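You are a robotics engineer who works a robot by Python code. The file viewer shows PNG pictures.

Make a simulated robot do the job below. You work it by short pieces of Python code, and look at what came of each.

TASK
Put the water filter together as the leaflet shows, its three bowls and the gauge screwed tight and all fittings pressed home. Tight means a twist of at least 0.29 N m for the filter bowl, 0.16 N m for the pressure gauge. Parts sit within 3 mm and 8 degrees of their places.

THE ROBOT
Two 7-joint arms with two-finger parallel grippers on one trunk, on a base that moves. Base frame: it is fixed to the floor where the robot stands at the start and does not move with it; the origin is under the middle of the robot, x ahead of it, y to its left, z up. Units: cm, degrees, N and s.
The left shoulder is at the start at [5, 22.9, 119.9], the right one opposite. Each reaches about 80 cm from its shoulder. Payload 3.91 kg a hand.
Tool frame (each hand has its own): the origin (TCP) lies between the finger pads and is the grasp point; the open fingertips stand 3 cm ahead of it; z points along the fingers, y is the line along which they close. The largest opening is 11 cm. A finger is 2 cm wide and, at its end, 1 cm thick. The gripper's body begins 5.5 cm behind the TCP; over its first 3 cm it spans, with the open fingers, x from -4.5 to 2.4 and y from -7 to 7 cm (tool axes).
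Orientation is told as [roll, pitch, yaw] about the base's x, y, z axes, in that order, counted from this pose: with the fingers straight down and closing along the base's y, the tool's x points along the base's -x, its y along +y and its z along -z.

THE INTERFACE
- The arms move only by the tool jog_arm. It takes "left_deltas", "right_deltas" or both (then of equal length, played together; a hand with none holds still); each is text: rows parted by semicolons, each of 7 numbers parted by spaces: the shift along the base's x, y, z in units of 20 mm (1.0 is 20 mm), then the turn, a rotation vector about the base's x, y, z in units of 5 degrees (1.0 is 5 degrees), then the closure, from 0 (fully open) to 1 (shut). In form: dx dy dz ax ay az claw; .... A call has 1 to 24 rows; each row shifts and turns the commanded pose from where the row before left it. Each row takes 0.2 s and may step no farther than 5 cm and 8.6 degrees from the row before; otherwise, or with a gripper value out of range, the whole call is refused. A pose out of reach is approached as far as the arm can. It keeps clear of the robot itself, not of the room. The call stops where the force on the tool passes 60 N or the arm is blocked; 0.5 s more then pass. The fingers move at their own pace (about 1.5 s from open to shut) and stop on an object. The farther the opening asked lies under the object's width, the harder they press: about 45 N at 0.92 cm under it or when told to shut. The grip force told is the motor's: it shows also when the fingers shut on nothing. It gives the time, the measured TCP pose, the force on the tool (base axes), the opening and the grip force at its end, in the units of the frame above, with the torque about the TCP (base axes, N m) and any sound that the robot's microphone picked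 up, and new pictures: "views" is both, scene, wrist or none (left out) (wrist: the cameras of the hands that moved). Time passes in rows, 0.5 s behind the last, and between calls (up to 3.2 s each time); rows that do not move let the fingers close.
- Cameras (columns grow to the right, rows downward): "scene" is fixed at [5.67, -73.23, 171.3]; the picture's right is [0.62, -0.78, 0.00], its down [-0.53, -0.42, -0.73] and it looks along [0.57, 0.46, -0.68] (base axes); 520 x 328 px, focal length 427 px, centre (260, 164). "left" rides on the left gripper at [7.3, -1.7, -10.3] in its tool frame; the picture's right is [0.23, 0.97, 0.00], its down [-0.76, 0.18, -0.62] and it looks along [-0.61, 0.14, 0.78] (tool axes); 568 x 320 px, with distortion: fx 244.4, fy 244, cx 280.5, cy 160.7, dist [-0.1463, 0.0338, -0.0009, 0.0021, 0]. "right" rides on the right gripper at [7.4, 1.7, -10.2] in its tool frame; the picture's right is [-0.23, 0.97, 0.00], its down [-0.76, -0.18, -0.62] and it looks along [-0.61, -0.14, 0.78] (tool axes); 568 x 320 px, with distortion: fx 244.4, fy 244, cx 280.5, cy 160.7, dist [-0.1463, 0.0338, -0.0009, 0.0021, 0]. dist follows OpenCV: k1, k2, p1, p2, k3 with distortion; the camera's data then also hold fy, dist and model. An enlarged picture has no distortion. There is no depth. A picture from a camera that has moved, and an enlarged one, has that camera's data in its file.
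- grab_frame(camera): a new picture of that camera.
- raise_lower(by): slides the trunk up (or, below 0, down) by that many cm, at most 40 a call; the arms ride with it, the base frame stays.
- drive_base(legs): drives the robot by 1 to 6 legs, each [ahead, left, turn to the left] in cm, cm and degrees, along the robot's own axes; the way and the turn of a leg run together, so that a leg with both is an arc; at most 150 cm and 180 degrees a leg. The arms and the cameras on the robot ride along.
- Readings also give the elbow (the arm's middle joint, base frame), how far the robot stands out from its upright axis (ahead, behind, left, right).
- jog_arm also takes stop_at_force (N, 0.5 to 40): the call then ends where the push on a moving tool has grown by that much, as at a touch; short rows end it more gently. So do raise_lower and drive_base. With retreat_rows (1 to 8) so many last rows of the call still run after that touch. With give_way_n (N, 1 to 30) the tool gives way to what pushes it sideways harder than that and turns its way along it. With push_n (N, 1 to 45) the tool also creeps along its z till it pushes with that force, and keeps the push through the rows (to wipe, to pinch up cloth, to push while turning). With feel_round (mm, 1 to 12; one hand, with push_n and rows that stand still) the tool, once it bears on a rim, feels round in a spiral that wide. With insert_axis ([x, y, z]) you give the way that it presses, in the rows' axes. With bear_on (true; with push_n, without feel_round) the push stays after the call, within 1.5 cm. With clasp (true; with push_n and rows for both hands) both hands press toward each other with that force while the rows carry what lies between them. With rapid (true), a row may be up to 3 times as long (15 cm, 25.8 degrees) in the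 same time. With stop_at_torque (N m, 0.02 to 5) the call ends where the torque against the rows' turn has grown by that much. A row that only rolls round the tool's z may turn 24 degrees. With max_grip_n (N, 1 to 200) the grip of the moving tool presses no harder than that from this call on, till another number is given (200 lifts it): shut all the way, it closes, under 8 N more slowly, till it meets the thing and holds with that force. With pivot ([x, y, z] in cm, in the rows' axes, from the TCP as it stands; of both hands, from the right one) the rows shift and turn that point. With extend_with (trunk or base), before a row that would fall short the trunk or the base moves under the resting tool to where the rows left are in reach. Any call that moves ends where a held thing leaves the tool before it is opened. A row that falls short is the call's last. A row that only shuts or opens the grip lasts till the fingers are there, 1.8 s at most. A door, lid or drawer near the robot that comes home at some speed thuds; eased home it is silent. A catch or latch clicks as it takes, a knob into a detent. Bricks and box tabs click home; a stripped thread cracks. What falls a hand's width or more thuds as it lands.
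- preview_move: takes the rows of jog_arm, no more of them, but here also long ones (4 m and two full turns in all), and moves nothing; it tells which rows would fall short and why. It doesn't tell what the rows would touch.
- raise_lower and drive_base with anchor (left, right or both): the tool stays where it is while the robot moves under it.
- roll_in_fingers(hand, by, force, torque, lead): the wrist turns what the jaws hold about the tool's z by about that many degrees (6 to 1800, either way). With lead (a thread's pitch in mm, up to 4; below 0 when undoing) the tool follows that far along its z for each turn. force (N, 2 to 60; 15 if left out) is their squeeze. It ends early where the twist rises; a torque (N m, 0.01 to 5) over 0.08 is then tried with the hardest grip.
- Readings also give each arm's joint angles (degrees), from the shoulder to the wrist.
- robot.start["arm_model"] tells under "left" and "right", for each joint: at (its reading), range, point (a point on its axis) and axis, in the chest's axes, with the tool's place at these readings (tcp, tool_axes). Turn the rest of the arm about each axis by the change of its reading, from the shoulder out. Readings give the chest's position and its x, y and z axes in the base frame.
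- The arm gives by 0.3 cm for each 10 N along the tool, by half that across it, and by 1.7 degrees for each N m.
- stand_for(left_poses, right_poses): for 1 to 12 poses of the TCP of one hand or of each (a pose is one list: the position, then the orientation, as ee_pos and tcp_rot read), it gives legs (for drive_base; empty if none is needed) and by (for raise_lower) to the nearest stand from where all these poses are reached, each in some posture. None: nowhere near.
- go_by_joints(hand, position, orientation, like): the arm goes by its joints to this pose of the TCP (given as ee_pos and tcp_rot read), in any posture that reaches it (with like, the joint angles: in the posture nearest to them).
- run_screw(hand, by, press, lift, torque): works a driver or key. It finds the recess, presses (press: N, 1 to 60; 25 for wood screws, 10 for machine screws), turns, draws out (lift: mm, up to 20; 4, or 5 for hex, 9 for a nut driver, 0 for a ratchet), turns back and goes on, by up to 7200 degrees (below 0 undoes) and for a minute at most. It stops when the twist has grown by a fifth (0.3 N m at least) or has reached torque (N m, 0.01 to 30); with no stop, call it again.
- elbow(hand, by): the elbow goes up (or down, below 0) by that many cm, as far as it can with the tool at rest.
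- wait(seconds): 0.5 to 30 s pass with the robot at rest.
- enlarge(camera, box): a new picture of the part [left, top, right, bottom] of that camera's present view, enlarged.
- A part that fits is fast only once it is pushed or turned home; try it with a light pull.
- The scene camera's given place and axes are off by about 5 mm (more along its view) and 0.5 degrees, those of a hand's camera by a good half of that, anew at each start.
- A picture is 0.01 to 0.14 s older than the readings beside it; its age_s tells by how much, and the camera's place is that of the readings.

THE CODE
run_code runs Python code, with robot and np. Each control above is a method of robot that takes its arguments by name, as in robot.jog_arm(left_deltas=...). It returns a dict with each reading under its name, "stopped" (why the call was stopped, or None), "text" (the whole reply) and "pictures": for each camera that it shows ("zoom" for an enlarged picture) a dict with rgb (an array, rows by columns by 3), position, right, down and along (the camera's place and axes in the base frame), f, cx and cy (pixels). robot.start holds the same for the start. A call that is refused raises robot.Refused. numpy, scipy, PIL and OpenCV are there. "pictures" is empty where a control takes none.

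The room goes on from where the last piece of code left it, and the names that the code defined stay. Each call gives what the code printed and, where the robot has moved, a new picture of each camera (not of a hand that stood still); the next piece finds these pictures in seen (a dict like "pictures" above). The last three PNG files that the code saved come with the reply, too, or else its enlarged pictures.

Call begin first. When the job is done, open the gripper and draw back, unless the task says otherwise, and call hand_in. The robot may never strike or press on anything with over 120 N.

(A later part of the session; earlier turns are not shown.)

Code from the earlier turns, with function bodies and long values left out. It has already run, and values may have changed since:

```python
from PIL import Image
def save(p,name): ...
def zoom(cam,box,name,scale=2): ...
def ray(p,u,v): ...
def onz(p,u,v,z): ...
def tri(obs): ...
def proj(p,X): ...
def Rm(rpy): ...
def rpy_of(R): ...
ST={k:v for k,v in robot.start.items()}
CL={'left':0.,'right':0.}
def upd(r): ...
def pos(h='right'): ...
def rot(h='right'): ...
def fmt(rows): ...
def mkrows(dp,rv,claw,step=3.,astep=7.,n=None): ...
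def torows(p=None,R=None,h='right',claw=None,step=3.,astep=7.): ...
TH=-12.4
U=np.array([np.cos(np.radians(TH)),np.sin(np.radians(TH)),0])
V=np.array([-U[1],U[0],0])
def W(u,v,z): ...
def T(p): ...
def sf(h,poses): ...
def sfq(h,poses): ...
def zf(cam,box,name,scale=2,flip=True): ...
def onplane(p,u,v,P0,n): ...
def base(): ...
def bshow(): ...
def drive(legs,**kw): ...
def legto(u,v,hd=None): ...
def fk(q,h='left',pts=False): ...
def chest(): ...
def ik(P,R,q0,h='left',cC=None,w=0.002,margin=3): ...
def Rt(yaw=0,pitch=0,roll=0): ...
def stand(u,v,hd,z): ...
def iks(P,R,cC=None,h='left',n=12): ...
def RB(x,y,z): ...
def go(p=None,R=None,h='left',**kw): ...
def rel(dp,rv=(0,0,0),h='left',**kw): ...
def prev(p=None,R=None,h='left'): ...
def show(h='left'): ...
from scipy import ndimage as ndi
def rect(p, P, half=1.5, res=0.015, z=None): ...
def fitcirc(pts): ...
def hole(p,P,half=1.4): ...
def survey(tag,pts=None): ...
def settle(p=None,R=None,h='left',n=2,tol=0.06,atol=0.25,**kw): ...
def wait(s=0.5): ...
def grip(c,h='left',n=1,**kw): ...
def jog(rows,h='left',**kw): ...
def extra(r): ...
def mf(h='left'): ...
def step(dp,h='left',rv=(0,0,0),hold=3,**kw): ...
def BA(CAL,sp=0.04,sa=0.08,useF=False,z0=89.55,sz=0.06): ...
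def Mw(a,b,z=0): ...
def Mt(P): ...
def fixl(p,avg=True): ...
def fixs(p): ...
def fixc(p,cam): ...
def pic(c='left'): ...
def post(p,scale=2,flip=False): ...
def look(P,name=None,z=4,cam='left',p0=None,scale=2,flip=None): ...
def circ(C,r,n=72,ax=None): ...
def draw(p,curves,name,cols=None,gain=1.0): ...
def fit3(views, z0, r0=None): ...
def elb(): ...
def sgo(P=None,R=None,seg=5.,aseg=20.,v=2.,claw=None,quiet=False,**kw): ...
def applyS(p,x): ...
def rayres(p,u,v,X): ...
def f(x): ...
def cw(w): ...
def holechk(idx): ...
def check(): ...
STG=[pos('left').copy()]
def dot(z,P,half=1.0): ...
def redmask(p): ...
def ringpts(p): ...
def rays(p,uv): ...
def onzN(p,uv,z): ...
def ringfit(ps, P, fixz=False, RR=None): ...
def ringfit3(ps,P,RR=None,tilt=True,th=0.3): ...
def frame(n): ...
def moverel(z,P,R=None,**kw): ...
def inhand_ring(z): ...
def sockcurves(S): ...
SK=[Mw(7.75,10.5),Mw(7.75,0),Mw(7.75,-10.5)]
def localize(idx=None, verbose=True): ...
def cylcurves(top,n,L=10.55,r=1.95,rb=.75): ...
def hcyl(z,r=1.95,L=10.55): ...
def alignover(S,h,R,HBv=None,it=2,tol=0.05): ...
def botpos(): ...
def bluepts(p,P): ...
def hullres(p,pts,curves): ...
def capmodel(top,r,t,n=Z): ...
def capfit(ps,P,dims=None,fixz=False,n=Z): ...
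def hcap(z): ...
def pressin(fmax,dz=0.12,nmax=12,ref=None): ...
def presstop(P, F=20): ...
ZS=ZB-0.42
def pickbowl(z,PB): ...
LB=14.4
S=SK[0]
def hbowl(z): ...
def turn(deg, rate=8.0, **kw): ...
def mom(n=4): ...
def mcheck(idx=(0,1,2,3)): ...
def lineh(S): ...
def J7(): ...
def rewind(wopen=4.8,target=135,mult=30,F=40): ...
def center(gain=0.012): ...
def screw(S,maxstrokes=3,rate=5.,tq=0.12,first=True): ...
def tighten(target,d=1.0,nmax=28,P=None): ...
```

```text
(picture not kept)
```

```python
def tighten(target,d=1.5,nmax=28):
    ms=[]
    for i in range(nmax):
        rows=[[0,0,0,0,0,-d/5,CL['left']]]
        r=jog(rows);ms.append(ST['left_moment'][2])
        print(' J7 %.1f Mz %.2f'%(J7(),ms[-1]),'F',T(ST['left_ft_force']))
        if (len(ms)>1 and np.mean(ms[-2:])>=target) or ms[-1]>target+0.06 or r['stopped'] or J7()<-168: break
    return ms
tighten(0.40,nmax=12);mcheck();print(lineh(S))
Image.new('RGB',(8,8)).save('a.png')
```

```text
J7 -150.2 Mz 0.36 F [-1.512 -1.971  1.1  ]
 J7 -151.7 Mz 0.42 F [-2.598 -2.619  1.6  ]
 J7 -153.0 Mz 0.40 F [-2.631 -2.933  0.4  ]
manifold holes [(0, [-0.07, -0.01]), (1, [-0.04, -0.01]), (2, [-0.02, -0.01]), (3, [0.01, 0.0])]
(1.391, 19.2)
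at 955 s; pictures: scene, left, a.png
```

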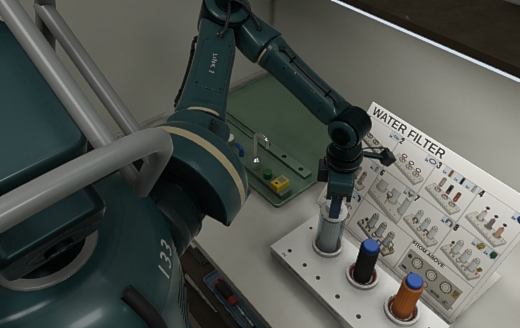

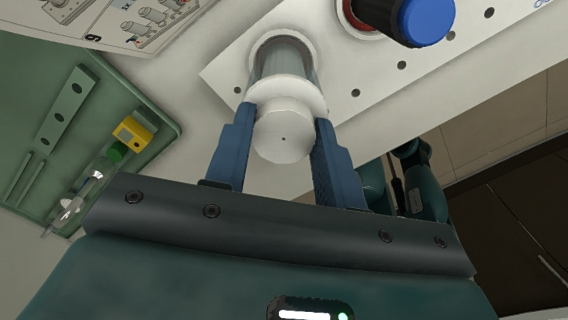

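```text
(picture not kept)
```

```python
tighten(0.44,nmax=2)
grip(cw(5.6),n=2);rel([0,0,4],step=1.0);show()
turn(-(ST['left_tcp_rot'][2]-TH)%360*1.0*-1 if False else -((0-(ST['left_tcp_rot'][2]-TH))%360),rate=20);show()
print(lineh(S));mcheck()
prev(W(64,-55,112),Rt(0))
Image.new('RGB',(8,8)).save('a.png')
```

```text
J7 -154.6 Mz 0.45 F [-0.991 -1.549 -0.2  ]
 J7 -155.9 Mz 0.49 F [-1.119 -0.963  0.4  ]
left uvz [ 71.515 -34.539 109.79 ] rpy [ -0.1  -0.2 126.1] F [-0.064  0.293  0.4  ] M [ 0.    0.   -0.02] w 5.58 g 0.1 | J [  45.  124.  -59.  130.  103.  -69. -159.] elb [ 62.  -8. 139.] stop: None
left uvz [ 71.763 -34.781 109.52 ] rpy [ 0.1  0.  -0.1] F [-0.434  0.109 -0.2  ] M [-0.005 -0.022 -0.01 ] w 5.58 g 0.1 | J [ 21. 135. -49. 130. 115. -52.  68.] elb [ 61. -13. 147.] stop: None
(1.385, 19.4)
manifold holes [(0, [-0.07, -0.01]), (1, [-0.04, -0.01]), (2, [-0.02, -0.01]), (3, [0.01, 0.0])]
every row is in reach
at 961 s; pictures: scene, left, a.png
```

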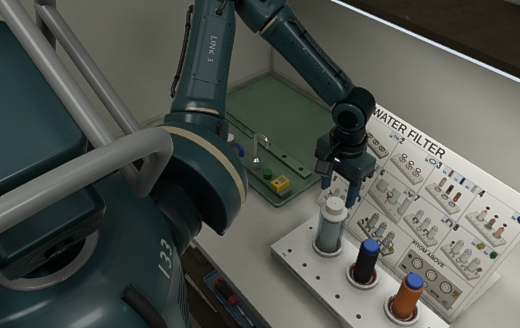

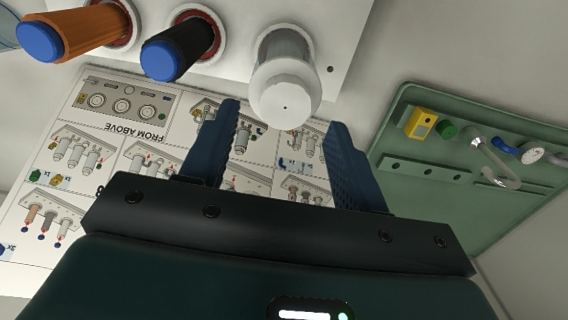

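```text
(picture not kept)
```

```python
def fixelbow(zt=128):
    d=zt-elb()[2]
    if abs(d)>3:
        r=upd(robot.elbow(hand='left',by=float(d)));extra(r);show()
def check():
    e=elb();w=T(pos('left')-19*rot('left')[:,2]);bad=[]
    if e[1]>28: bad.append('elbow near wall')
    if e[2]<113: bad.append('elbow low')
    for s in np.linspace(0,1,11):
        q=e+(w-e)*s
        if q[0]>86.5 and q[2]>127.5: bad.append('near shelf');break
    return bad
rel([0,0,2]);fixelbow(127)
PB=np.r_[STG[1][:2],ZS]
sgo(W(68,-55,112),Rt(0),claw=cw(6));sgo(PB+[0,0,9],Rt(0));sgo(PB+[0,0,4.5],Rt(0));wait()
z=look(PB,None,z=3);PB,c_,a_=dot(z,PB);print(T(PB),c_,a_);draw(z,[[PB],circ(PB,1.88)],'a.png',gain=1.0)
assert c_>30
HT,HN=pickbowl(z,PB);HB=HT-LB*HN
sgo(pos('left')*[1,1,0]+[0,0,118.3]);sgo(W(63,-60,118.3));sgo(W(64,-47,118.3))
S=SK[1]
sgo(S+[0,0,12.8]-Rt(0)@HB,Rt(0));wait()
cor,p0=alignover(S,12.3,Rt(0),it=1)
z=cor(look(S+[0,0,11],None,z=2.8));draw(z,hbowl(z)+[circ(S+[0,0,10.5],1.95)],'b.png')
```

```text
left uvz [ 71.674 -34.75  111.64 ] rpy [ 0.   0.  -0.1] F [-0.043  0.195  0.6  ] M [-0.014  0.017 -0.04 ] w 5.58 g 0.1 | J [ 90. 115. -82. 129.  95. -96.  78.] elb [ 64.  -6. 127.] stop: None
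left uvz [ 67.937 -55.148 111.91 ] rpy [0.1 0.  0. ] F [0.131 0.336 0.5  ] M [0.029 0.006 0.02 ] w 5.98 g 0.1 | J [ 86.  74. -79. 114.  92. -97. 105.] elb [ 74. -26. 127.] stop: None
left uvz [ 66.21  -73.139 109.32 ] rpy [ 0.  -0.1  0. ] F [-0.021  0.098  0.   ] M [ 0.014 -0.017 -0.01 ] w 5.98 g 0.0 | J [ 87.  40. -81.  78.  86. -96. 102.] elb [ 70. -43. 125.] stop: None
left uvz [ 65.979 -73.486 105.02 ] rpy [-0.1 -0.4  0.1] F [-0.15   0.684 -0.5  ] M [-0.021 -0.046  0.   ] w 5.98 g 0.0 | J [ 82.  39. -82.  77.  83. -91. 102.] elb [ 70. -44. 123.] stop: None
[ 66.113 -73.511 100.33 ] 122.43072850029739 0.0306
err [-0.318 -0.043  0.211]
err [ 0.082 -0.004 -0.042]
err [ 0.088 -0.004 -0.041]
left uvz [ 66.118 -73.466 101.88 ] rpy [-0.1  0.3  0.1] F [-0.639  0.576  0.3  ] M [-0.011 -0.043 -0.05 ] w 3.71 g 36.5 | J [ 80.  39. -85.  76.  83. -87. 101.] elb [ 70. -44. 122.] stop: None
in hand [-0.038  0.014  1.554] [ 0.005 -0.003 -1.   ]
left uvz [ 66.263 -73.332 118.21 ] rpy [0.  0.3 0. ] F [ 0.303 -0.445 -0.7  ] M [-0.027 -0.016  0.01 ] w 3.71 g 36.3 | J [  96.   38.  -80.   73.   91. -104.  100.] elb [ 69. -44. 130.] stop: None
left uvz [ 62.812 -60.196 118.25 ] rpy [-0.2  0.3  0.1] F [-0.479 -0.617 -1.3  ] M [ 0.014 -0.017  0.   ] w 3.71 g 36.6 | J [  94.   60.  -74.  109.   98. -107.  116.] elb [ 73. -33. 128.] stop: None
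left uvz [ 64.016 -47.    118.53 ] rpy [-0.1  0.3  0. ] F [ 0.227 -0.565 -1.4  ] M [0.015 0.024 0.   ] w 3.71 g 36.6 | J [  93.   85.  -69.  129.  106. -108.  111.] elb [ 72. -20. 127.] stop: None
left uvz [ 71.462 -45.056 118.22 ] rpy [ 0.2  0.2 -0.1] F [ 0.248 -0.662 -1.   ] M [ 0.022 -0.005  0.04 ] w 3.71 g 36.7 | J [  90.   91.  -69.  118.  101. -109.   94.] elb [ 71. -17. 127.] stop: None
loc [0] [-0.015 -0.017 -0.007] [-0.007  0.008  0.003] cost 0.0
  err [ 0.005 -0.089 -0.264] [-0.138 -0.031  0.006]
loc [0] [ 0.052 -0.002 -0.001] [-0.006 -0.022 -0.01 ] cost 0.2
  err [-0.048  0.09  -0.148] [ 0.149  0.254 -0.089]
at 995 s; pictures: scene, left, a.png, b.png
```

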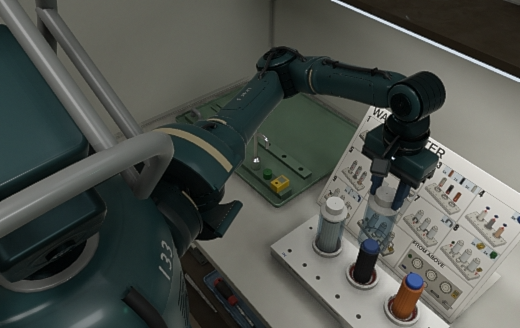

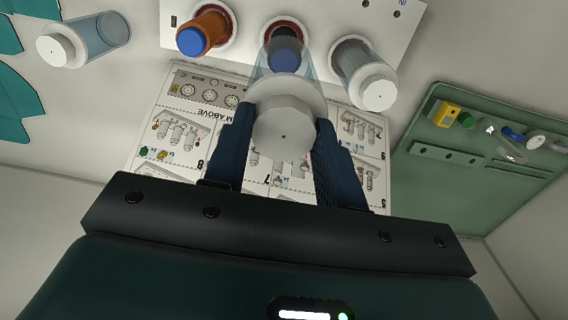

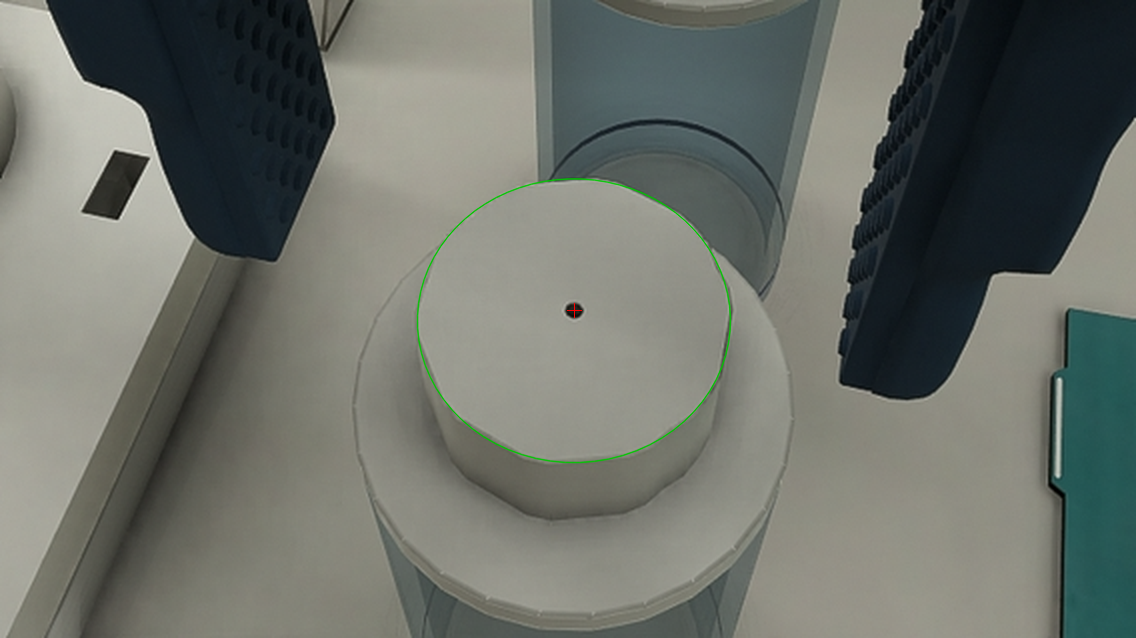

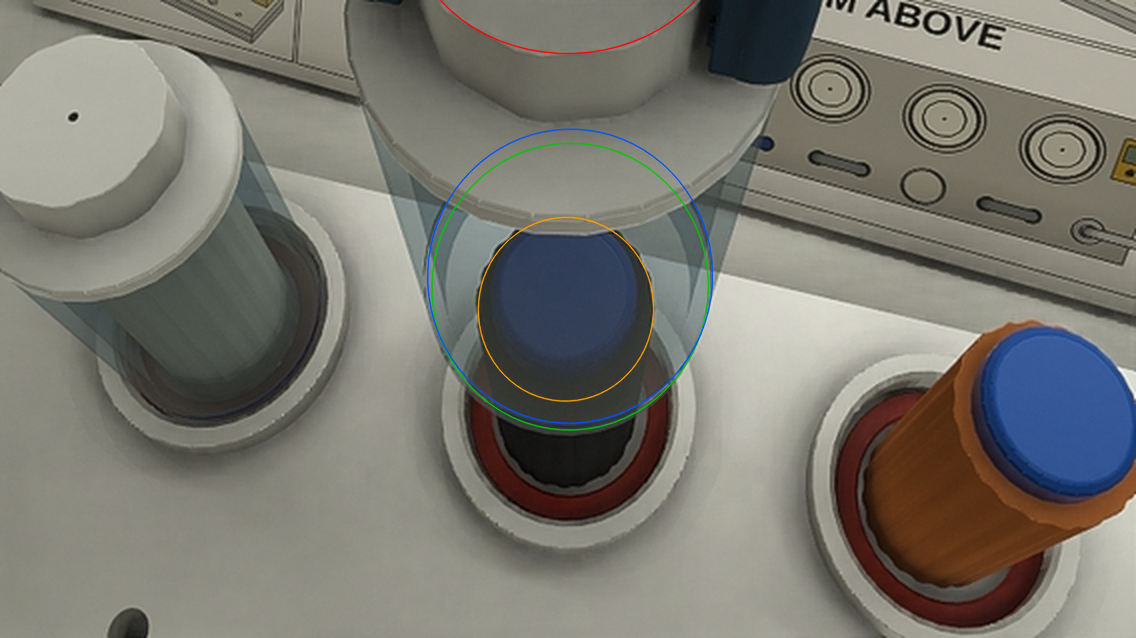

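```python
HN=np.array([0,0,-1.]);HB=HT-LB*HN
e=S+[0,0,2.2]-(p0['tp']+p0['tR']@HB)
r=rel(e,step=0.8,stop_at_force=4);show();assert not r['stopped']
wait();cor,p0=alignover(S,1.7,Rt(0),it=2)
z=cor(look(S+[0,0,2],None,z=5));draw(z,hbowl(z)+sockcurves(S)[:2],'a.png')
zs=look(S+[0,0,2],None,z=6,cam='scene');draw(zs,hbowl(z)+sockcurves(S)[:2],'b.png',gain=1.2)
```

```text
left uvz [ 71.476 -45.073 107.53 ] rpy [ 0.  -0.2  0.1] F [-0.076 -0.119 -1.5  ] M [ 0.04  -0.042  0.04 ] w 3.69 g 36.3 | J [ 78.  95. -78. 123.  90. -89.  92.] elb [ 70. -15. 127.] stop: None
loc [0, 1] [-0.113 -0.033 -0.068] [-0.021  0.041  0.003] cost 1.1
  err [ 0.11   0.041 -0.252] [ 0.124  0.183 -0.029]
loc [0, 1] [ 0.022 -0.004 -0.029] [-0.012 -0.005 -0.008] cost 0.1
  err [-0.176  0.03  -0.143] [ 0.098  0.217 -0.015]
loc [0, 1] [-0.025 -0.005 -0.037] [-0.011  0.01  -0.002] cost 0.1
  err [-0.046  0.043 -0.009] [ 0.142  0.235 -0.024]
at 1003 s; pictures: scene, left, a.png, b.png
```

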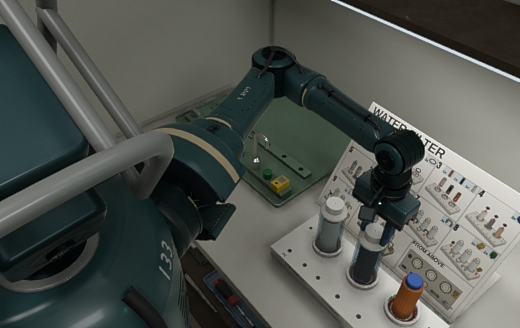

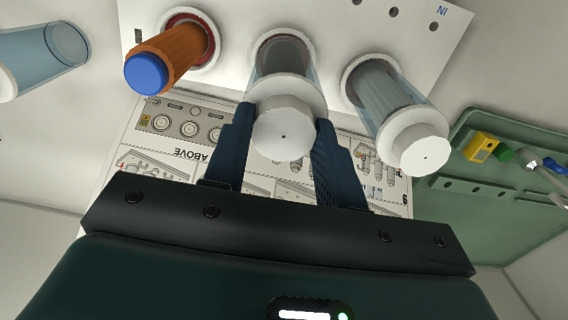

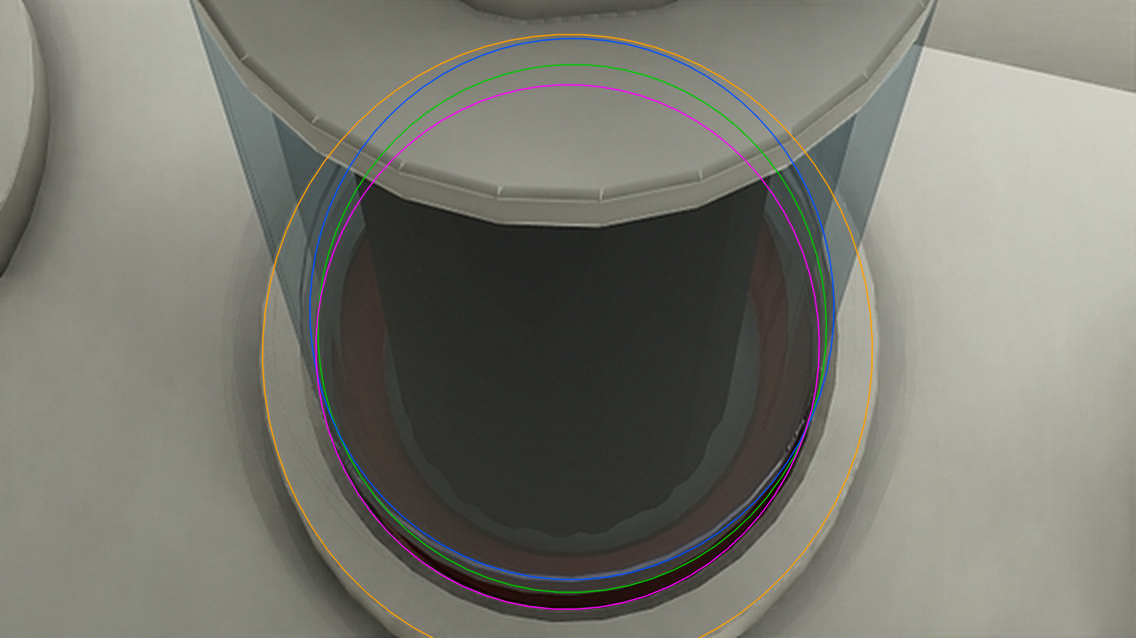

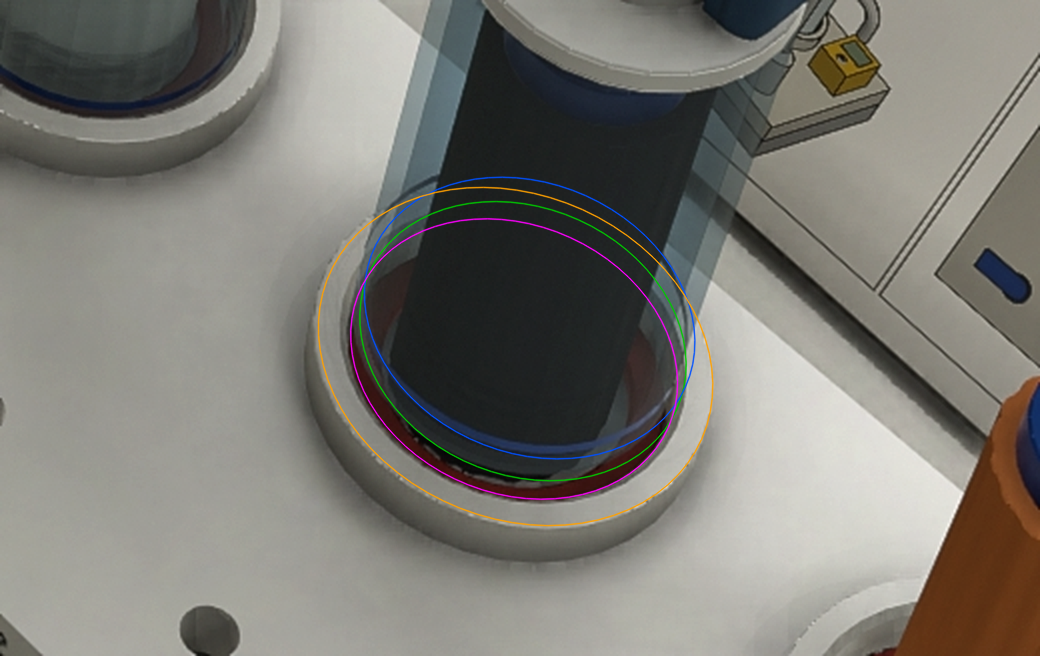

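```python
def relax():
    for i in range(3):
        step([0,0,0],hold=4);f=mf()
        if abs(f[2])<1.2 and np.linalg.norm(f[:2])<1.2: break
        rel(W(f[0]*.012,f[1]*.012,f[2]*0.04),n=1)
def rewind(wopen=4.9,target=150,mult=30,F=40,up=0.25):
    relax();grip(cw(wopen),n=2);rel([0,0,up],n=1)
    d=mult*np.floor((target-J7())/mult);turn(-d,rate=20);rel([0,0,-up],n=1)
    grip(1.0,n=2,max_grip_n=F)
rel(W(-0.07,-0.03,0),n=1)
r=rel([0,0,-1.6],n=20,stop_at_force=4);show()
b,cor=botpos();print('mouth',T(b-S),lineh(S))
assert b[2]-S[2]<1.25
r=turn(100,rate=6,push_n=6,stop_at_torque=0.15);show();print(lineh(S))
r=turn(100,rate=6,push_n=6,stop_at_torque=0.15);show();print(lineh(S))
zs=look(S+[0,0,2],'b.png',z=6,cam='scene')
```

```text
>> stopped in row 12 (left hand): the force on the tool changed by as much as was asked; the commanded pose now lies on the row's line, as far along as the tool got
STOPPED: stopped in row 12 (left hand): the force on the tool changed by as much as was asked; the commanded pose now lies on the row's line, as far along as the tool got
left uvz [ 71.398 -45.182 106.58 ] rpy [0.2 0.1 0.1] F [-0.129  0.586  0.9  ] M [0.02  0.004 0.   ] w 3.69 g 36.7 | J [ 77.  94. -79. 122.  90. -88.  92.] elb [ 71. -15. 127.] stop: stopped in row 12 (left hand): the force on the tool changed by as much as was asked; the commanded pose now lies on the row's line, as far along as the tool got
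mouth [-0.129 -0.019  1.098] (1.874, 16.5)
left uvz [ 71.687 -45.149 106.54 ] rpy [  0.2  -0.2 -99.8] F [2.561 0.461 5.5  ] M [-0.014  0.11   0.07 ] w 3.69 g 36.3 | J [ 72.  95. -75. 122.  90. -86.  -8.] elb [ 71. -15. 127.] stop: None
(2.129, 25.4)
left uvz [ 71.592 -45.088 106.53 ] rpy [  0.1  -0.1 160.4] F [5.212 2.375 4.7  ] M [0.027 0.108 0.08 ] w 3.69 g 36.3 | J [  68.   95.  -71.  122.   90.  -86. -108.] elb [ 70. -15. 128.] stop: None
(2.058, 24.9)
at 1013 s; pictures: scene, left, b.png
```

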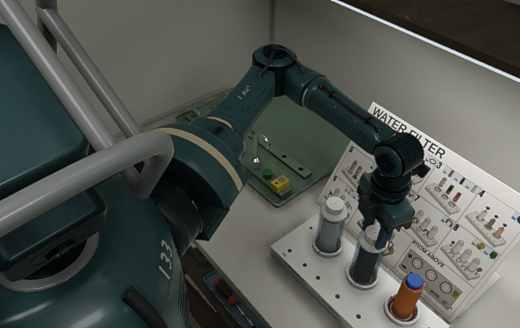

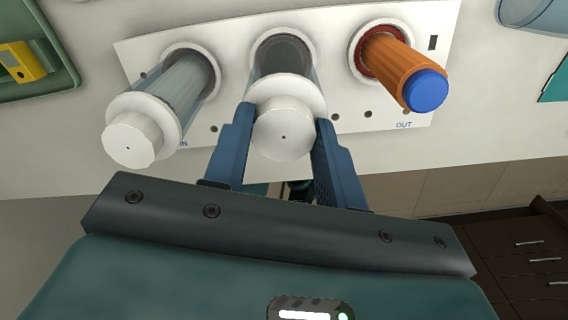

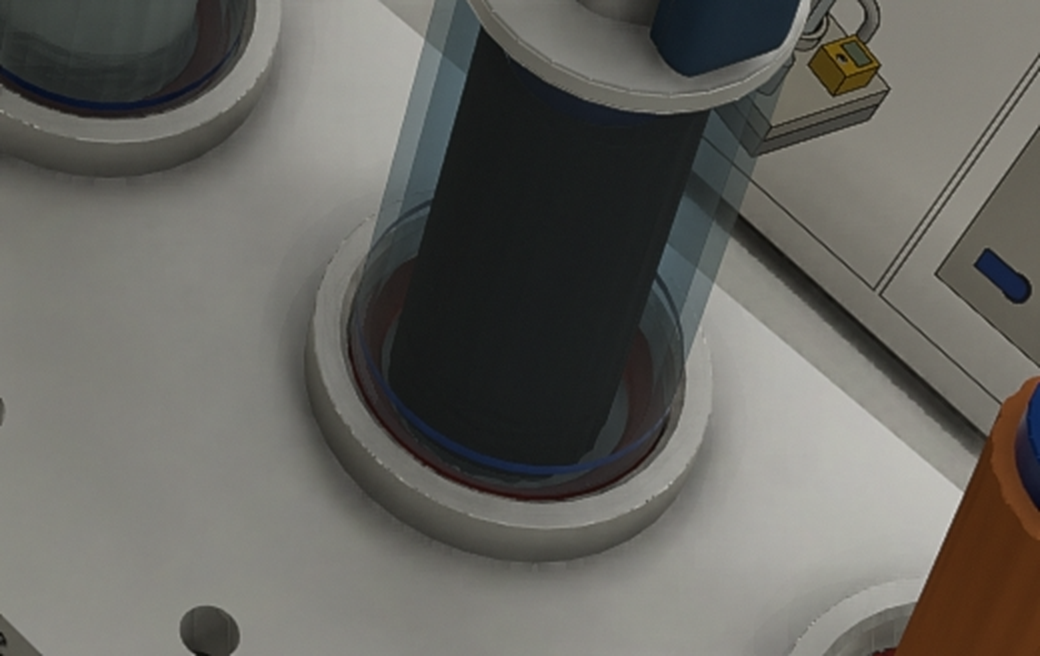

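```python
done=screw(S,4);show()
print(done);mcheck((0,1,2))
fixelbow(128) if not done else None
zs=look(S+[0,0,2],'b.png',z=6,cam='scene')
```

```text
J7 31.8 F [0.561 3.502 4.9  ] M [0.017 0.014 0.08 ] line (1.991, 24.7)
J7 -67.9 F [ 3.08  -0.039  5.   ] M [0.049 0.103 0.06 ] line (1.922, 23.9)
J7 -162.9 F [ 1.842 -0.926  4.2  ] M [0.032 0.089 0.05 ] line (1.858, 22.9)
J7 37.2 F [-1.009  4.59   4.5  ] M [0.017 0.014 0.05 ] line (1.787, 22.7)
J7 -63.5 F [1.899 5.332 5.6  ] M [0.019 0.055 0.02 ] line (1.716, 22.3)
J7 -162.8 F [ 1.375 -1.131  3.6  ] M [0.094 0.133 0.09 ] line (1.652, 21.4)
J7 38.0 F [-0.979  8.181  3.8  ] M [-0.136  0.011  0.05 ] line (1.584, 21.2)
J7 -62.6 F [5.718 5.66  6.5  ] M [-0.009  0.182  0.06 ] line (1.513, 20.1)
  >> stopped in row 17 (left hand): the torque grew by the amount asked; the commanded pose is now the measured one
STOPPED: stopped in row 17 (left hand): the torque grew by the amount asked; the commanded pose is now the measured one
J7 -142.7 F [-0.357  0.229  0.2  ] M [-0.072 -0.139 -0.16 ] line (1.46, 18.4)
left uvz [ 71.742 -45.209 105.78 ] rpy [  0.2   0.3 125.8] F [-0.357  0.229  0.2  ] M [-0.072 -0.139 -0.16 ] w 3.46 g 37.2 | J [  34.   97.  -40.  122.   92.  -82. -143.] elb [ 71. -15. 129.] stop: stopped in row 17 (left hand): the torque grew by the amount asked; the commanded pose is now the measured one
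True
manifold holes [(0, [-0.07, -0.01]), (1, [-0.05, -0.01]), (2, [-0.03, -0.01])]
at 1087 s; pictures: scene, left, b.png
```

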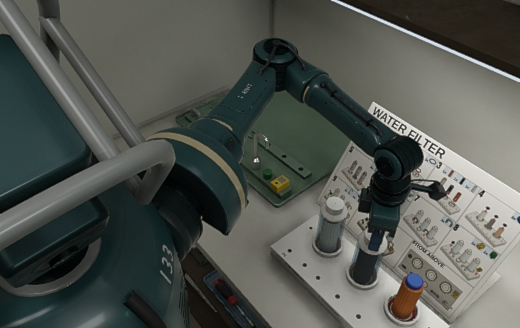

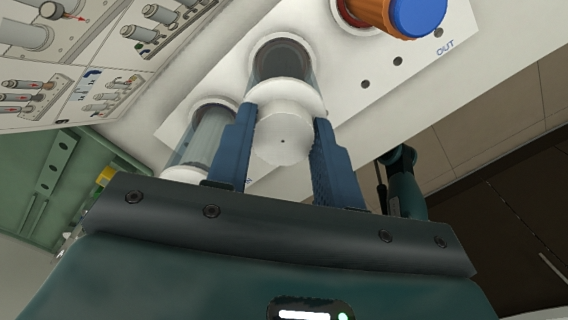

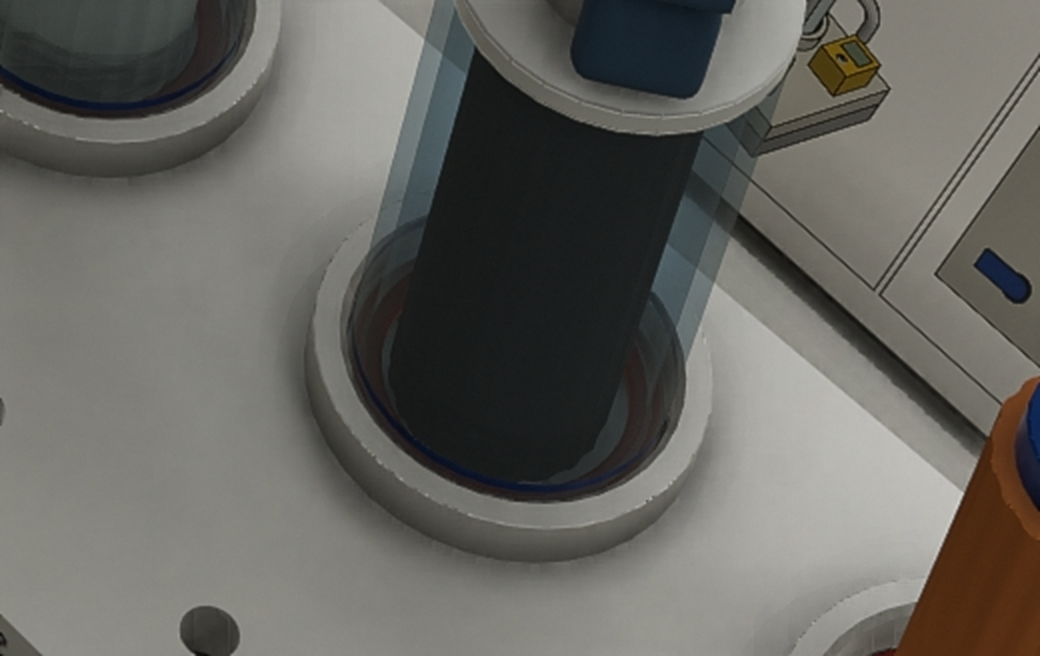

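```python
rewind(target=60);relax();show()
tighten(0.44,nmax=24);mcheck((0,1,2));print(lineh(S))
Image.new('RGB',(8,8)).save('a.png')
```

```text
left uvz [ 71.612 -45.227 105.71 ] rpy [  0.2   0.1 -54.1] F [-0.229 -0.357  0.1  ] M [-0.032  0.054 -0.02 ] w 3.47 g 37.6 | J [ 31.  97. -37. 122.  92. -82.  38.] elb [ 70. -15. 129.] stop: None
 J7 36.4 Mz 0.20 F [-0.195 -0.043 -0.1  ]
 J7 35.3 Mz 0.23 F [ 1.719 -2.694  0.3  ]
 J7 33.7 Mz 0.28 F [ 1.082 -1.196  0.4  ]
 J7 32.1 Mz 0.24 F [ 2.086 -3.432 -0.4  ]
 J7 30.7 Mz 0.34 F [-1.188 -2.514 -0.4  ]
 J7 29.3 Mz 0.35 F [-0.686 -1.072  0.7  ]
 J7 27.9 Mz 0.35 F [ 1.066 -3.452  0.5  ]
 J7 26.4 Mz 0.35 F [ 0.046 -3.471 -0.6  ]
 J7 25.2 Mz 0.42 F [ 1.242 -2.389  0.2  ]
 J7 23.7 Mz 0.39 F [-0.673 -4.858 -0.1  ]
 J7 22.1 Mz 0.45 F [-0.118 -4.121 -0.9  ]
 J7 21.1 Mz 0.53 F [ 2.283 -2.467  0.6  ]
manifold holes [(0, [-0.07, -0.01]), (1, [-0.05, -0.01]), (2, [-0.03, -0.01])]
(1.455, 18.4)
at 1100 s; pictures: scene, left, a.png
```

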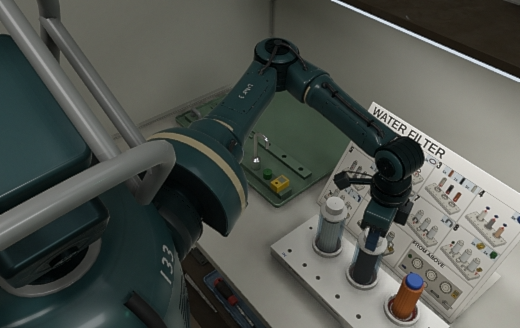

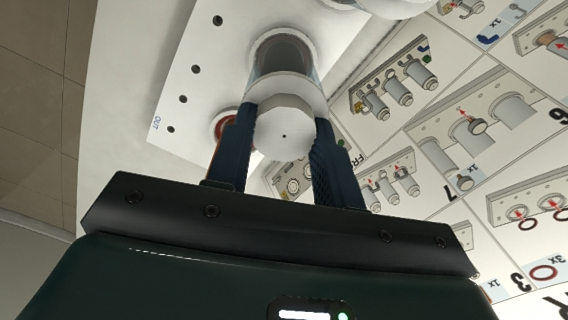

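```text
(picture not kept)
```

```python
grip(cw(5.8),n=2);rel([0,0,6],step=1.0);sgo(None,Rt(0))
r=upd(robot.elbow(hand='left',by=float(126.5-elb()[2])));extra(r);show()
PB=np.r_[STG[0][:2],ZS]
sgo(W(71,-58,112),Rt(0),claw=cw(6));prev(PB+[0,0,1.5],Rt(0));prev(PB+[0,0,18],Rt(0))
```

```text
left uvz [ 71.79  -45.198 111.7  ] rpy [0.2 0.1 0. ] F [-0.119  0.076  0.4  ] M [ 0.023  0.036 -0.03 ] w 5.73 g 0.0 | J [ 35.  97. -31. 121.  97. -91.  91.] elb [ 70. -15. 130.] stop: None
left uvz [ 71.74  -45.435 111.81 ] rpy [ 0.1  0.  -0.1] F [ 0.801 -0.848  0.8  ] M [0.015 0.024 0.   ] w 5.73 g 0.1 | J [ 56.  94. -49. 121.  96. -95.  92.] elb [ 71. -16. 128.] stop: None
left uvz [ 71.073 -57.817 111.73 ] rpy [ 0.2  0.  -0.1] F [-0.865  1.141 -0.2  ] M [ 0.005  0.022 -0.01 ] w 5.96 g 0.1 | J [  64.   65.  -50.  104.   83. -108.   98.] elb [ 73. -29. 122.] stop: None
every row is in reach
every row is in reach
at 1111 s; pictures: scene, left
```

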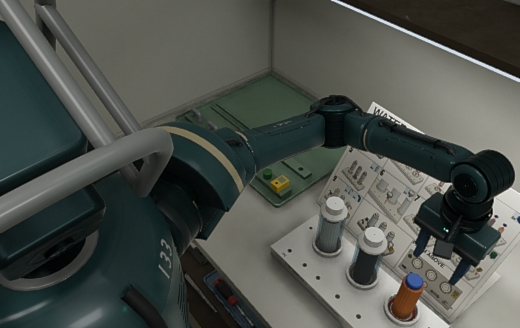

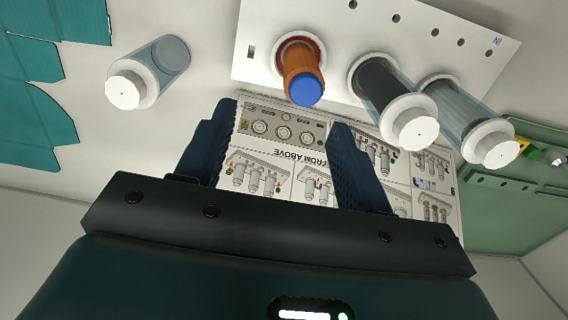

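```python
fixelbow(127)
sgo(PB+[0,0,9],Rt(0));sgo(PB+[0,0,4.5],Rt(0));wait()
z=look(PB,None,z=3);PB,c_,a_=dot(z,PB);print(T(PB),c_,a_)
assert c_>30
HT,HN=pickbowl(z,PB);HN=np.array([0,0,-1.]);HB=HT-LB*HN
sgo(pos('left')*[1,1,0]+[0,0,118.5])
S=SK[2]
sgo(S+[0,0,12.9]-Rt(0)@HB,Rt(0));wait()
cor,p0=alignover(S,12.4,Rt(0),it=1)
z=cor(look(S+[0,0,11],None,z=2.8));draw(z,hbowl(z)+[circ(S+[0,0,10.5],1.95)],'c.png')
e=S+[0,0,2.2]-(p0['tp']+p0['tR']@HB)
r=rel(e,step=0.8,stop_at_force=4);show();assert not r['stopped']
wait();cor,p0=alignover(S,1.7,Rt(0),it=2)
z=cor(look(S+[0,0,2],None,z=5));draw(z,hbowl(z)+sockcurves(S)[:2],'a.png')
zs=look(S+[0,0,2],None,z=6,cam='scene');draw(zs,hbowl(z)+sockcurves(S)[:2],'b.png',gain=1.2)
```

```text
left uvz [ 71.077 -57.785 111.76 ] rpy [ 0.   0.1 -0.1] F [-0.086  0.391  0.7  ] M [ 0.008  0.012 -0.01 ] w 5.96 g 0.0 | J [ 89.  69. -81. 104.  92. -98.  99.] elb [ 74. -28. 127.] stop: None
left uvz [ 75.644 -73.532 109.52 ] rpy [ 0.1  0.  -0.1] F [0.272 0.162 0.2  ] M [-0.005 -0.022  0.01 ] w 5.96 g 0.0 | J [ 88.  38. -82.  57.  85. -95.  82.] elb [ 70. -44. 126.] stop: None
left uvz [ 76.222 -73.272 104.81 ] rpy [ 0.1  0.  -0.1] F [ 0.152  0.238 -0.2  ] M [0.017 0.014 0.03 ] w 5.96 g 0.0 | J [ 83.  38. -82.  56.  83. -90.  81.] elb [ 70. -44. 124.] stop: None
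[ 75.868 -73.19  100.33 ] 126.21903981778995 0.0288
err [ 0.012 -0.072 -0.116]
err [ 0.061 -0.002  0.016]
err [-0.119 -0.023  0.183]
left uvz [ 75.799 -73.303 101.81 ] rpy [ 0.1  0.  -0.1] F [-0.152 -0.238 -0.9  ] M [ 0.014 -0.017  0.02 ] w 3.62 g 38.0 | J [ 82.  38. -85.  57.  85. -86.  82.] elb [ 70. -44. 123.] stop: None
in hand [ 0.026 -0.002  1.504] [-0.  0. -1.]
left uvz [ 75.885 -73.366 118.91 ] rpy [ 0.   0.1 -0.1] F [ 0.195  0.043 -1.7  ] M [ 0.02   0.004 -0.03 ] w 3.62 g 38.3 | J [  97.   36.  -80.   52.   86. -105.   80.] elb [ 69. -45. 131.] stop: None
left uvz [ 71.307 -55.574 117.89 ] rpy [ 0.  -0.1  0.4] F [-0.141  0.174 -1.4  ] M [ 0.041 -0.001  0.01 ] w 3.62 g 38.1 | J [  94.   72.  -77.  105.   96. -106.   99.] elb [ 74. -27. 128.] stop: None
loc [0, 1, 2] [ 0.051  0.023 -0.01 ] [-0.004 -0.022 -0.067] cost 0.7
  err [ 0.143 -0.003 -0.049] [ 0.09   0.082 -0.373]
loc [0, 1, 2] [-0.109  0.051 -0.006] [ 0.021  0.044 -0.022] cost 1.0
  err [-0.021  0.008 -0.154] [0.157 0.025 0.126]
left uvz [ 71.632 -55.656 107.56 ] rpy [-0.2 -0.1 -0.1] F [ 0.217 -0.055 -1.7  ] M [ 0.017  0.014 -0.01 ] w 3.62 g 37.6 | J [ 82.  74. -81. 108.  88. -92.  98.] elb [ 74. -25. 126.] stop: None
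loc [0, 1, 2, 3] [-0.127 -0.003  0.048] [ 0.03   0.035 -0.028] cost 1.1
  err [-0.007  0.062 -0.448] [0.174 0.044 0.152]
loc [1, 2, 3] [-0.079 -0.027  0.059] [ 0.019  0.021 -0.038] cost 0.8
  err [-0.053  0.027 -0.018] [0.189 0.076 0.122]
loc [1, 2, 3] [-0.083 -0.094  0.001] [-0.012  0.029 -0.053] cost 1.2
  err [ 0.019 -0.029 -0.   ] [0.197 0.002 0.121]
at 1143 s; pictures: scene, left, c.png, a.png, b.png
```

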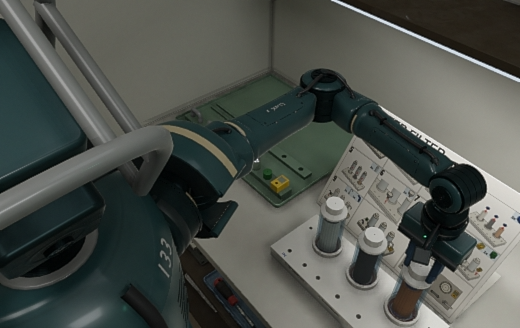

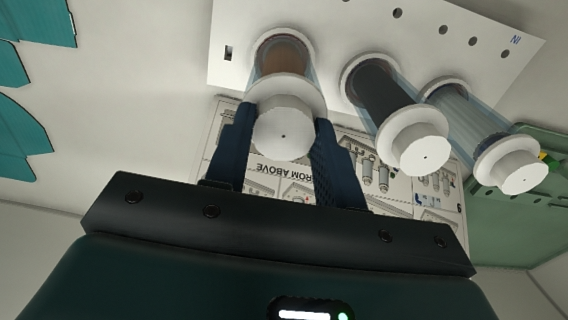

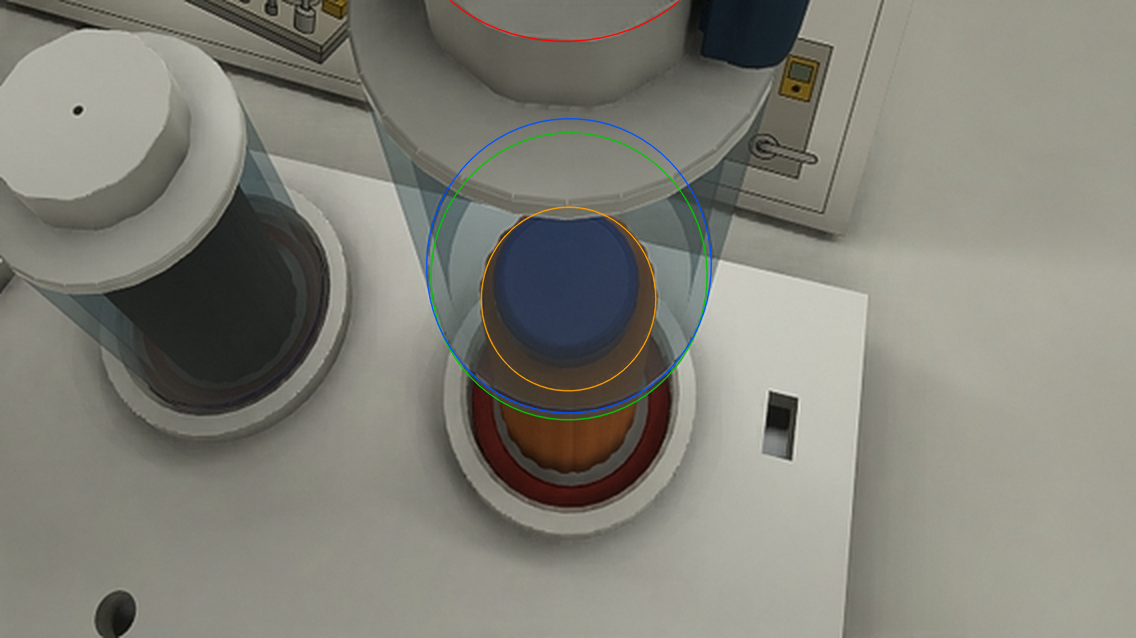

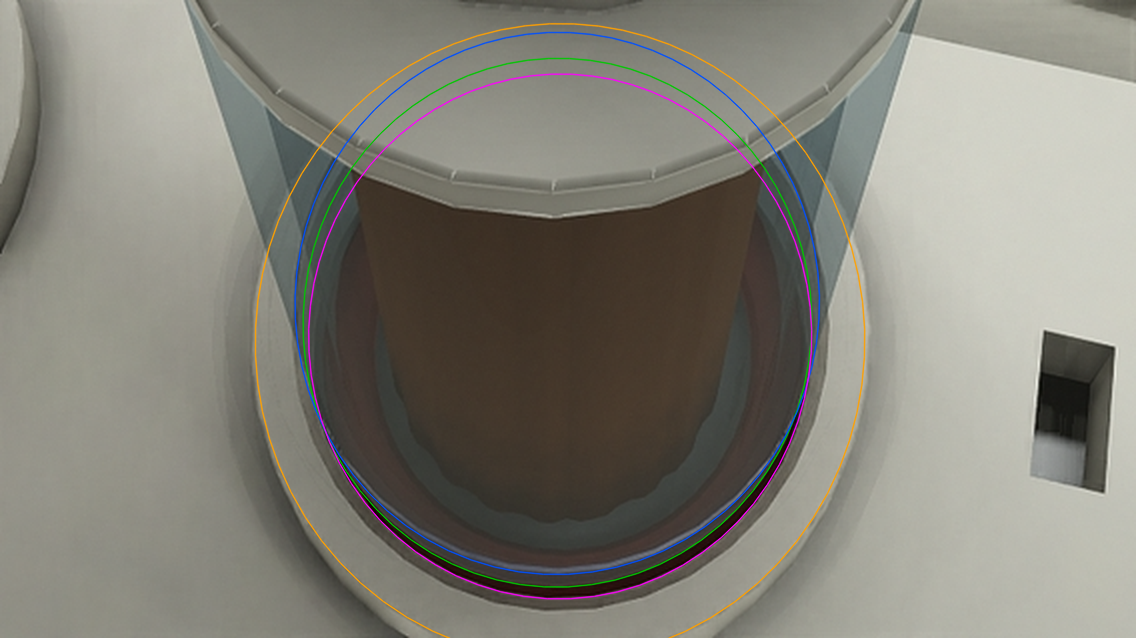

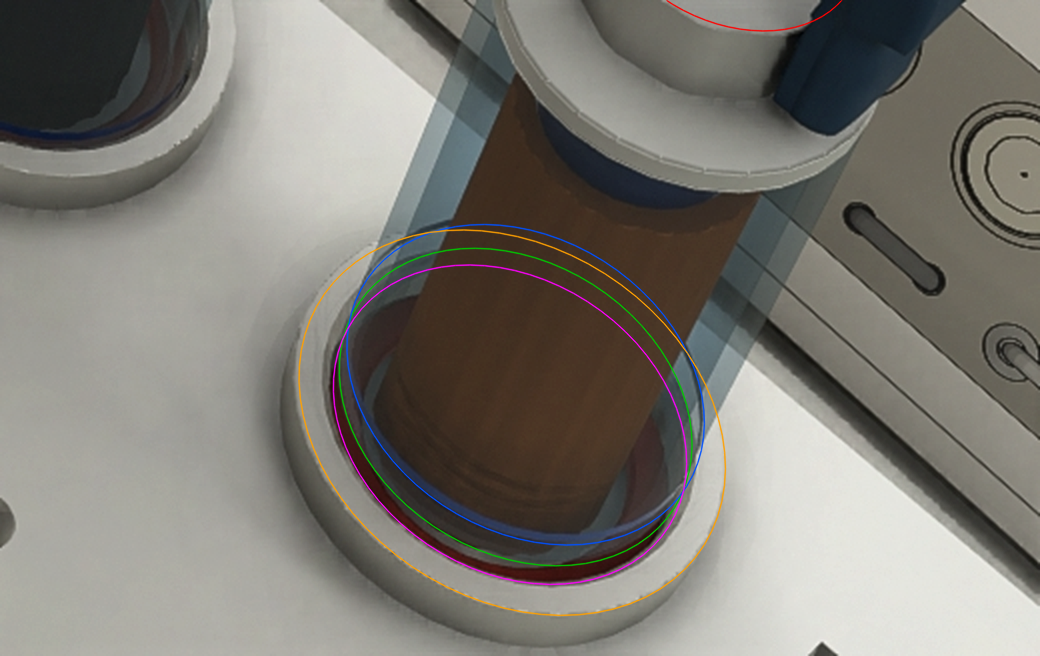

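```python
rel(W(0,-0.04,0),n=1)
r=rel([0,0,-1.6],n=20,stop_at_force=4);show()
b,cor=botpos();print('mouth',T(b-S),lineh(S))
assert b[2]-S[2]<1.25
r=turn(100,rate=6,push_n=6,stop_at_torque=0.15);show();l1=lineh(S);print(l1)
center()
r=turn(100,rate=6,push_n=6,stop_at_torque=0.15);show();l2=lineh(S);print(l2)
assert not r['stopped'] and 0.04<l1[0]-l2[0]<0.1
def screw(S,maxstrokes=3,rate=5.,tq=0.12):
    for s_ in range(maxstrokes):
        if J7()<-90: rewind()
        while J7()>-150:
            center(0.015)
            d=min(100,J7()+163)
            r=turn(d,rate=rate,push_n=5,stop_at_torque=tq);print('J7',J7(),'F',T(ST['left_ft_force']),'M',T(ST['left_moment']),'line',lineh(S))
            if r['stopped']: return True
    return False
done=screw(S,4);show();print(done);mcheck((0,1,2))
zs=look(S+[0,0,2],'b.png',z=6,cam='scene')
```

```text
>> stopped in row 7 (left hand): the force on the tool changed by as much as was asked; the commanded pose now lies on the row's line, as far along as the tool got
STOPPED: stopped in row 7 (left hand): the force on the tool changed by as much as was asked; the commanded pose now lies on the row's line, as far along as the tool got
left uvz [ 71.675 -55.524 106.72 ] rpy [-0.2 -0.1 -0.1] F [ 0.41  -0.934 -2.5  ] M [ 0.018 -0.037  0.04 ] w 3.62 g 37.9 | J [ 81.  74. -82. 108.  87. -90.  98.] elb [ 74. -26. 125.] stop: stopped in row 7 (left hand): the force on the tool changed by as much as was asked; the commanded pose now lies on the row's line, as far along as the tool got
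mouth [ 0.087 -0.039  1.247] (2.224, 26.3)
left uvz [ 71.64  -55.552 106.49 ] rpy [ -0.1  -0.2 -99.8] F [-0.279  1.27   5.7  ] M [0.075 0.078 0.07 ] w 3.62 g 37.8 | J [ 78.  74. -78. 107.  87. -91.  -2.] elb [ 74. -26. 125.] stop: None
(2.153, 25.8)
left uvz [ 71.715 -55.659 106.68 ] rpy [ -0.1   0.  160.3] F [-0.076 -0.119  5.2  ] M [0.046 0.071 0.02 ] w 3.62 g 37.6 | J [  75.   73.  -75.  107.   86.  -92. -102.] elb [ 73. -26. 125.] stop: None
(2.083, 25.7)
J7 37.7 F [-0.844  1.043  3.7  ] M [0.08  0.007 0.03 ] line (2.014, 24.5)
J7 -62.4 F [0.369 0.184 4.9  ] M [0.068 0.015 0.06 ] line (1.945, 25.0)
J7 -162.6 F [-0.479 -0.617  4.7  ] M [0.058 0.064 0.1  ] line (1.875, 24.9)
J7 37.6 F [-0.296  3.211  3.8  ] M [0.001 0.041 0.07 ] line (1.805, 24.6)
J7 -62.9 F [ 3.09  -0.549  5.7  ] M [0.087 0.07  0.04 ] line (1.732, 24.4)
J7 -162.8 F [ 0.656 -2.518  5.5  ] M [0.121 0.006 0.06 ] line (1.666, 24.4)
J7 37.2 F [0.344 3.557 5.9  ] M [0.058 0.064 0.03 ] line (1.599, 24.5)
J7 -63.0 F [3.623 0.285 3.5  ] M [0.073 0.088 0.01 ] line (1.533, 23.9)
  >> stopped in row 15 (left hand): the torque grew by the amount asked; the commanded pose is now the measured one
STOPPED: stopped in row 15 (left hand): the torque grew by the amount asked; the commanded pose is now the measured one
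J7 -133.5 F [-0.066 -0.629  0.1  ] M [-0.016  0.027 -0.12 ] line (1.487, 22.7)
left uvz [ 71.738 -55.623 105.8  ] rpy [  0.2   0.2 130.1] F [-0.066 -0.629  0.1  ] M [-0.016  0.027 -0.12 ] w 3.57 g 38.2 | J [  55.   71.  -52.  107.   81.  -97. -134.] elb [ 73. -26. 121.] stop: stopped in row 15 (left hand): the torque grew by the amount asked; the commanded pose is now the measured one
True
manifold holes [(0, [-0.08, -0.01]), (1, [-0.06, -0.01]), (2, [-0.04, -0.01])]
at 1234 s; pictures: scene, left, b.png
```

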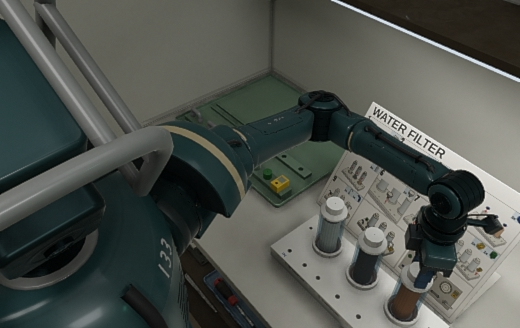

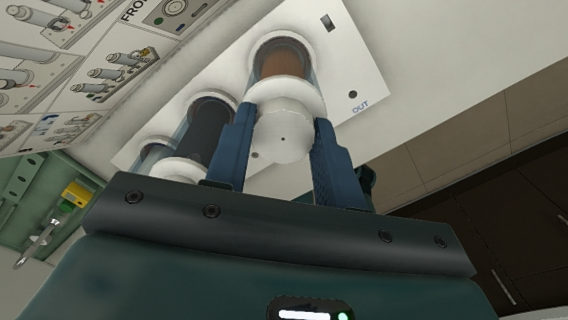

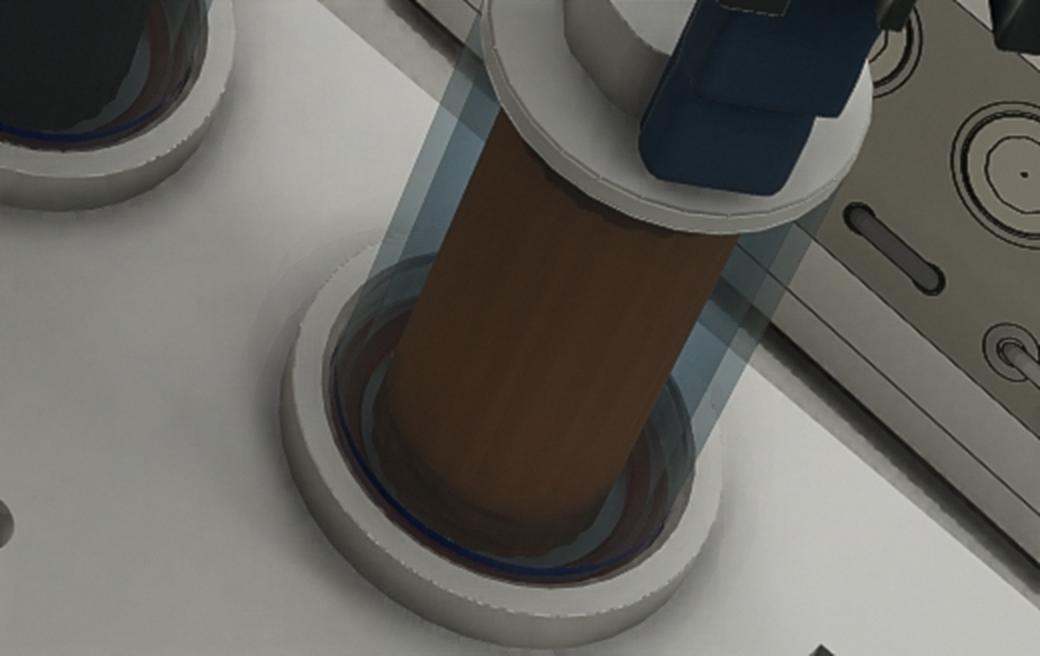

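```python
rewind(target=60);relax();show()
tighten(0.44,nmax=24);mcheck((0,1,2));print(lineh(S))
Image.new('RGB',(8,8)).save('a.png')
```

```text
left uvz [ 71.645 -55.715 106.03 ] rpy [  0.1   0.1 -49.7] F [-0.772 -0.682 -0.2  ] M [ 0.041 -0.001  0.03 ] w 3.56 g 39.1 | J [  50.   69.  -45.  107.   79. -101.   46.] elb [ 73. -26. 120.] stop: None
 J7 45.2 Mz 0.21 F [0.219 0.867 1.1  ]
 J7 43.6 Mz 0.19 F [ 0.553 -0.186 -0.4  ]
 J7 42.3 Mz 0.22 F [-1.601  1.696  2.   ]
 J7 40.5 Mz 0.22 F [-3.461 -0.556  2.5  ]
 J7 39.2 Mz 0.28 F [-2.654  1.362  1.3  ]
 J7 37.6 Mz 0.31 F [-3.307  0.604  0.3  ]
 J7 36.2 Mz 0.27 F [-2.663 -2.326  2.5  ]
 J7 34.8 Mz 0.31 F [-4.295 -0.023  1.9  ]
 J7 33.3 Mz 0.37 F [-4.264 -0.63   1.1  ]
 J7 31.8 Mz 0.40 F [-4.254 -1.14   2.1  ]
 J7 30.3 Mz 0.43 F [-4.307 -0.435  2.   ]
 J7 29.0 Mz 0.45 F [-4.833 -2.701  1.5  ]
manifold holes [(0, [-0.08, -0.01]), (1, [-0.06, -0.01]), (2, [-0.04, -0.01])]
(1.483, 22.6)
at 1247 s; pictures: scene, left, a.png
```

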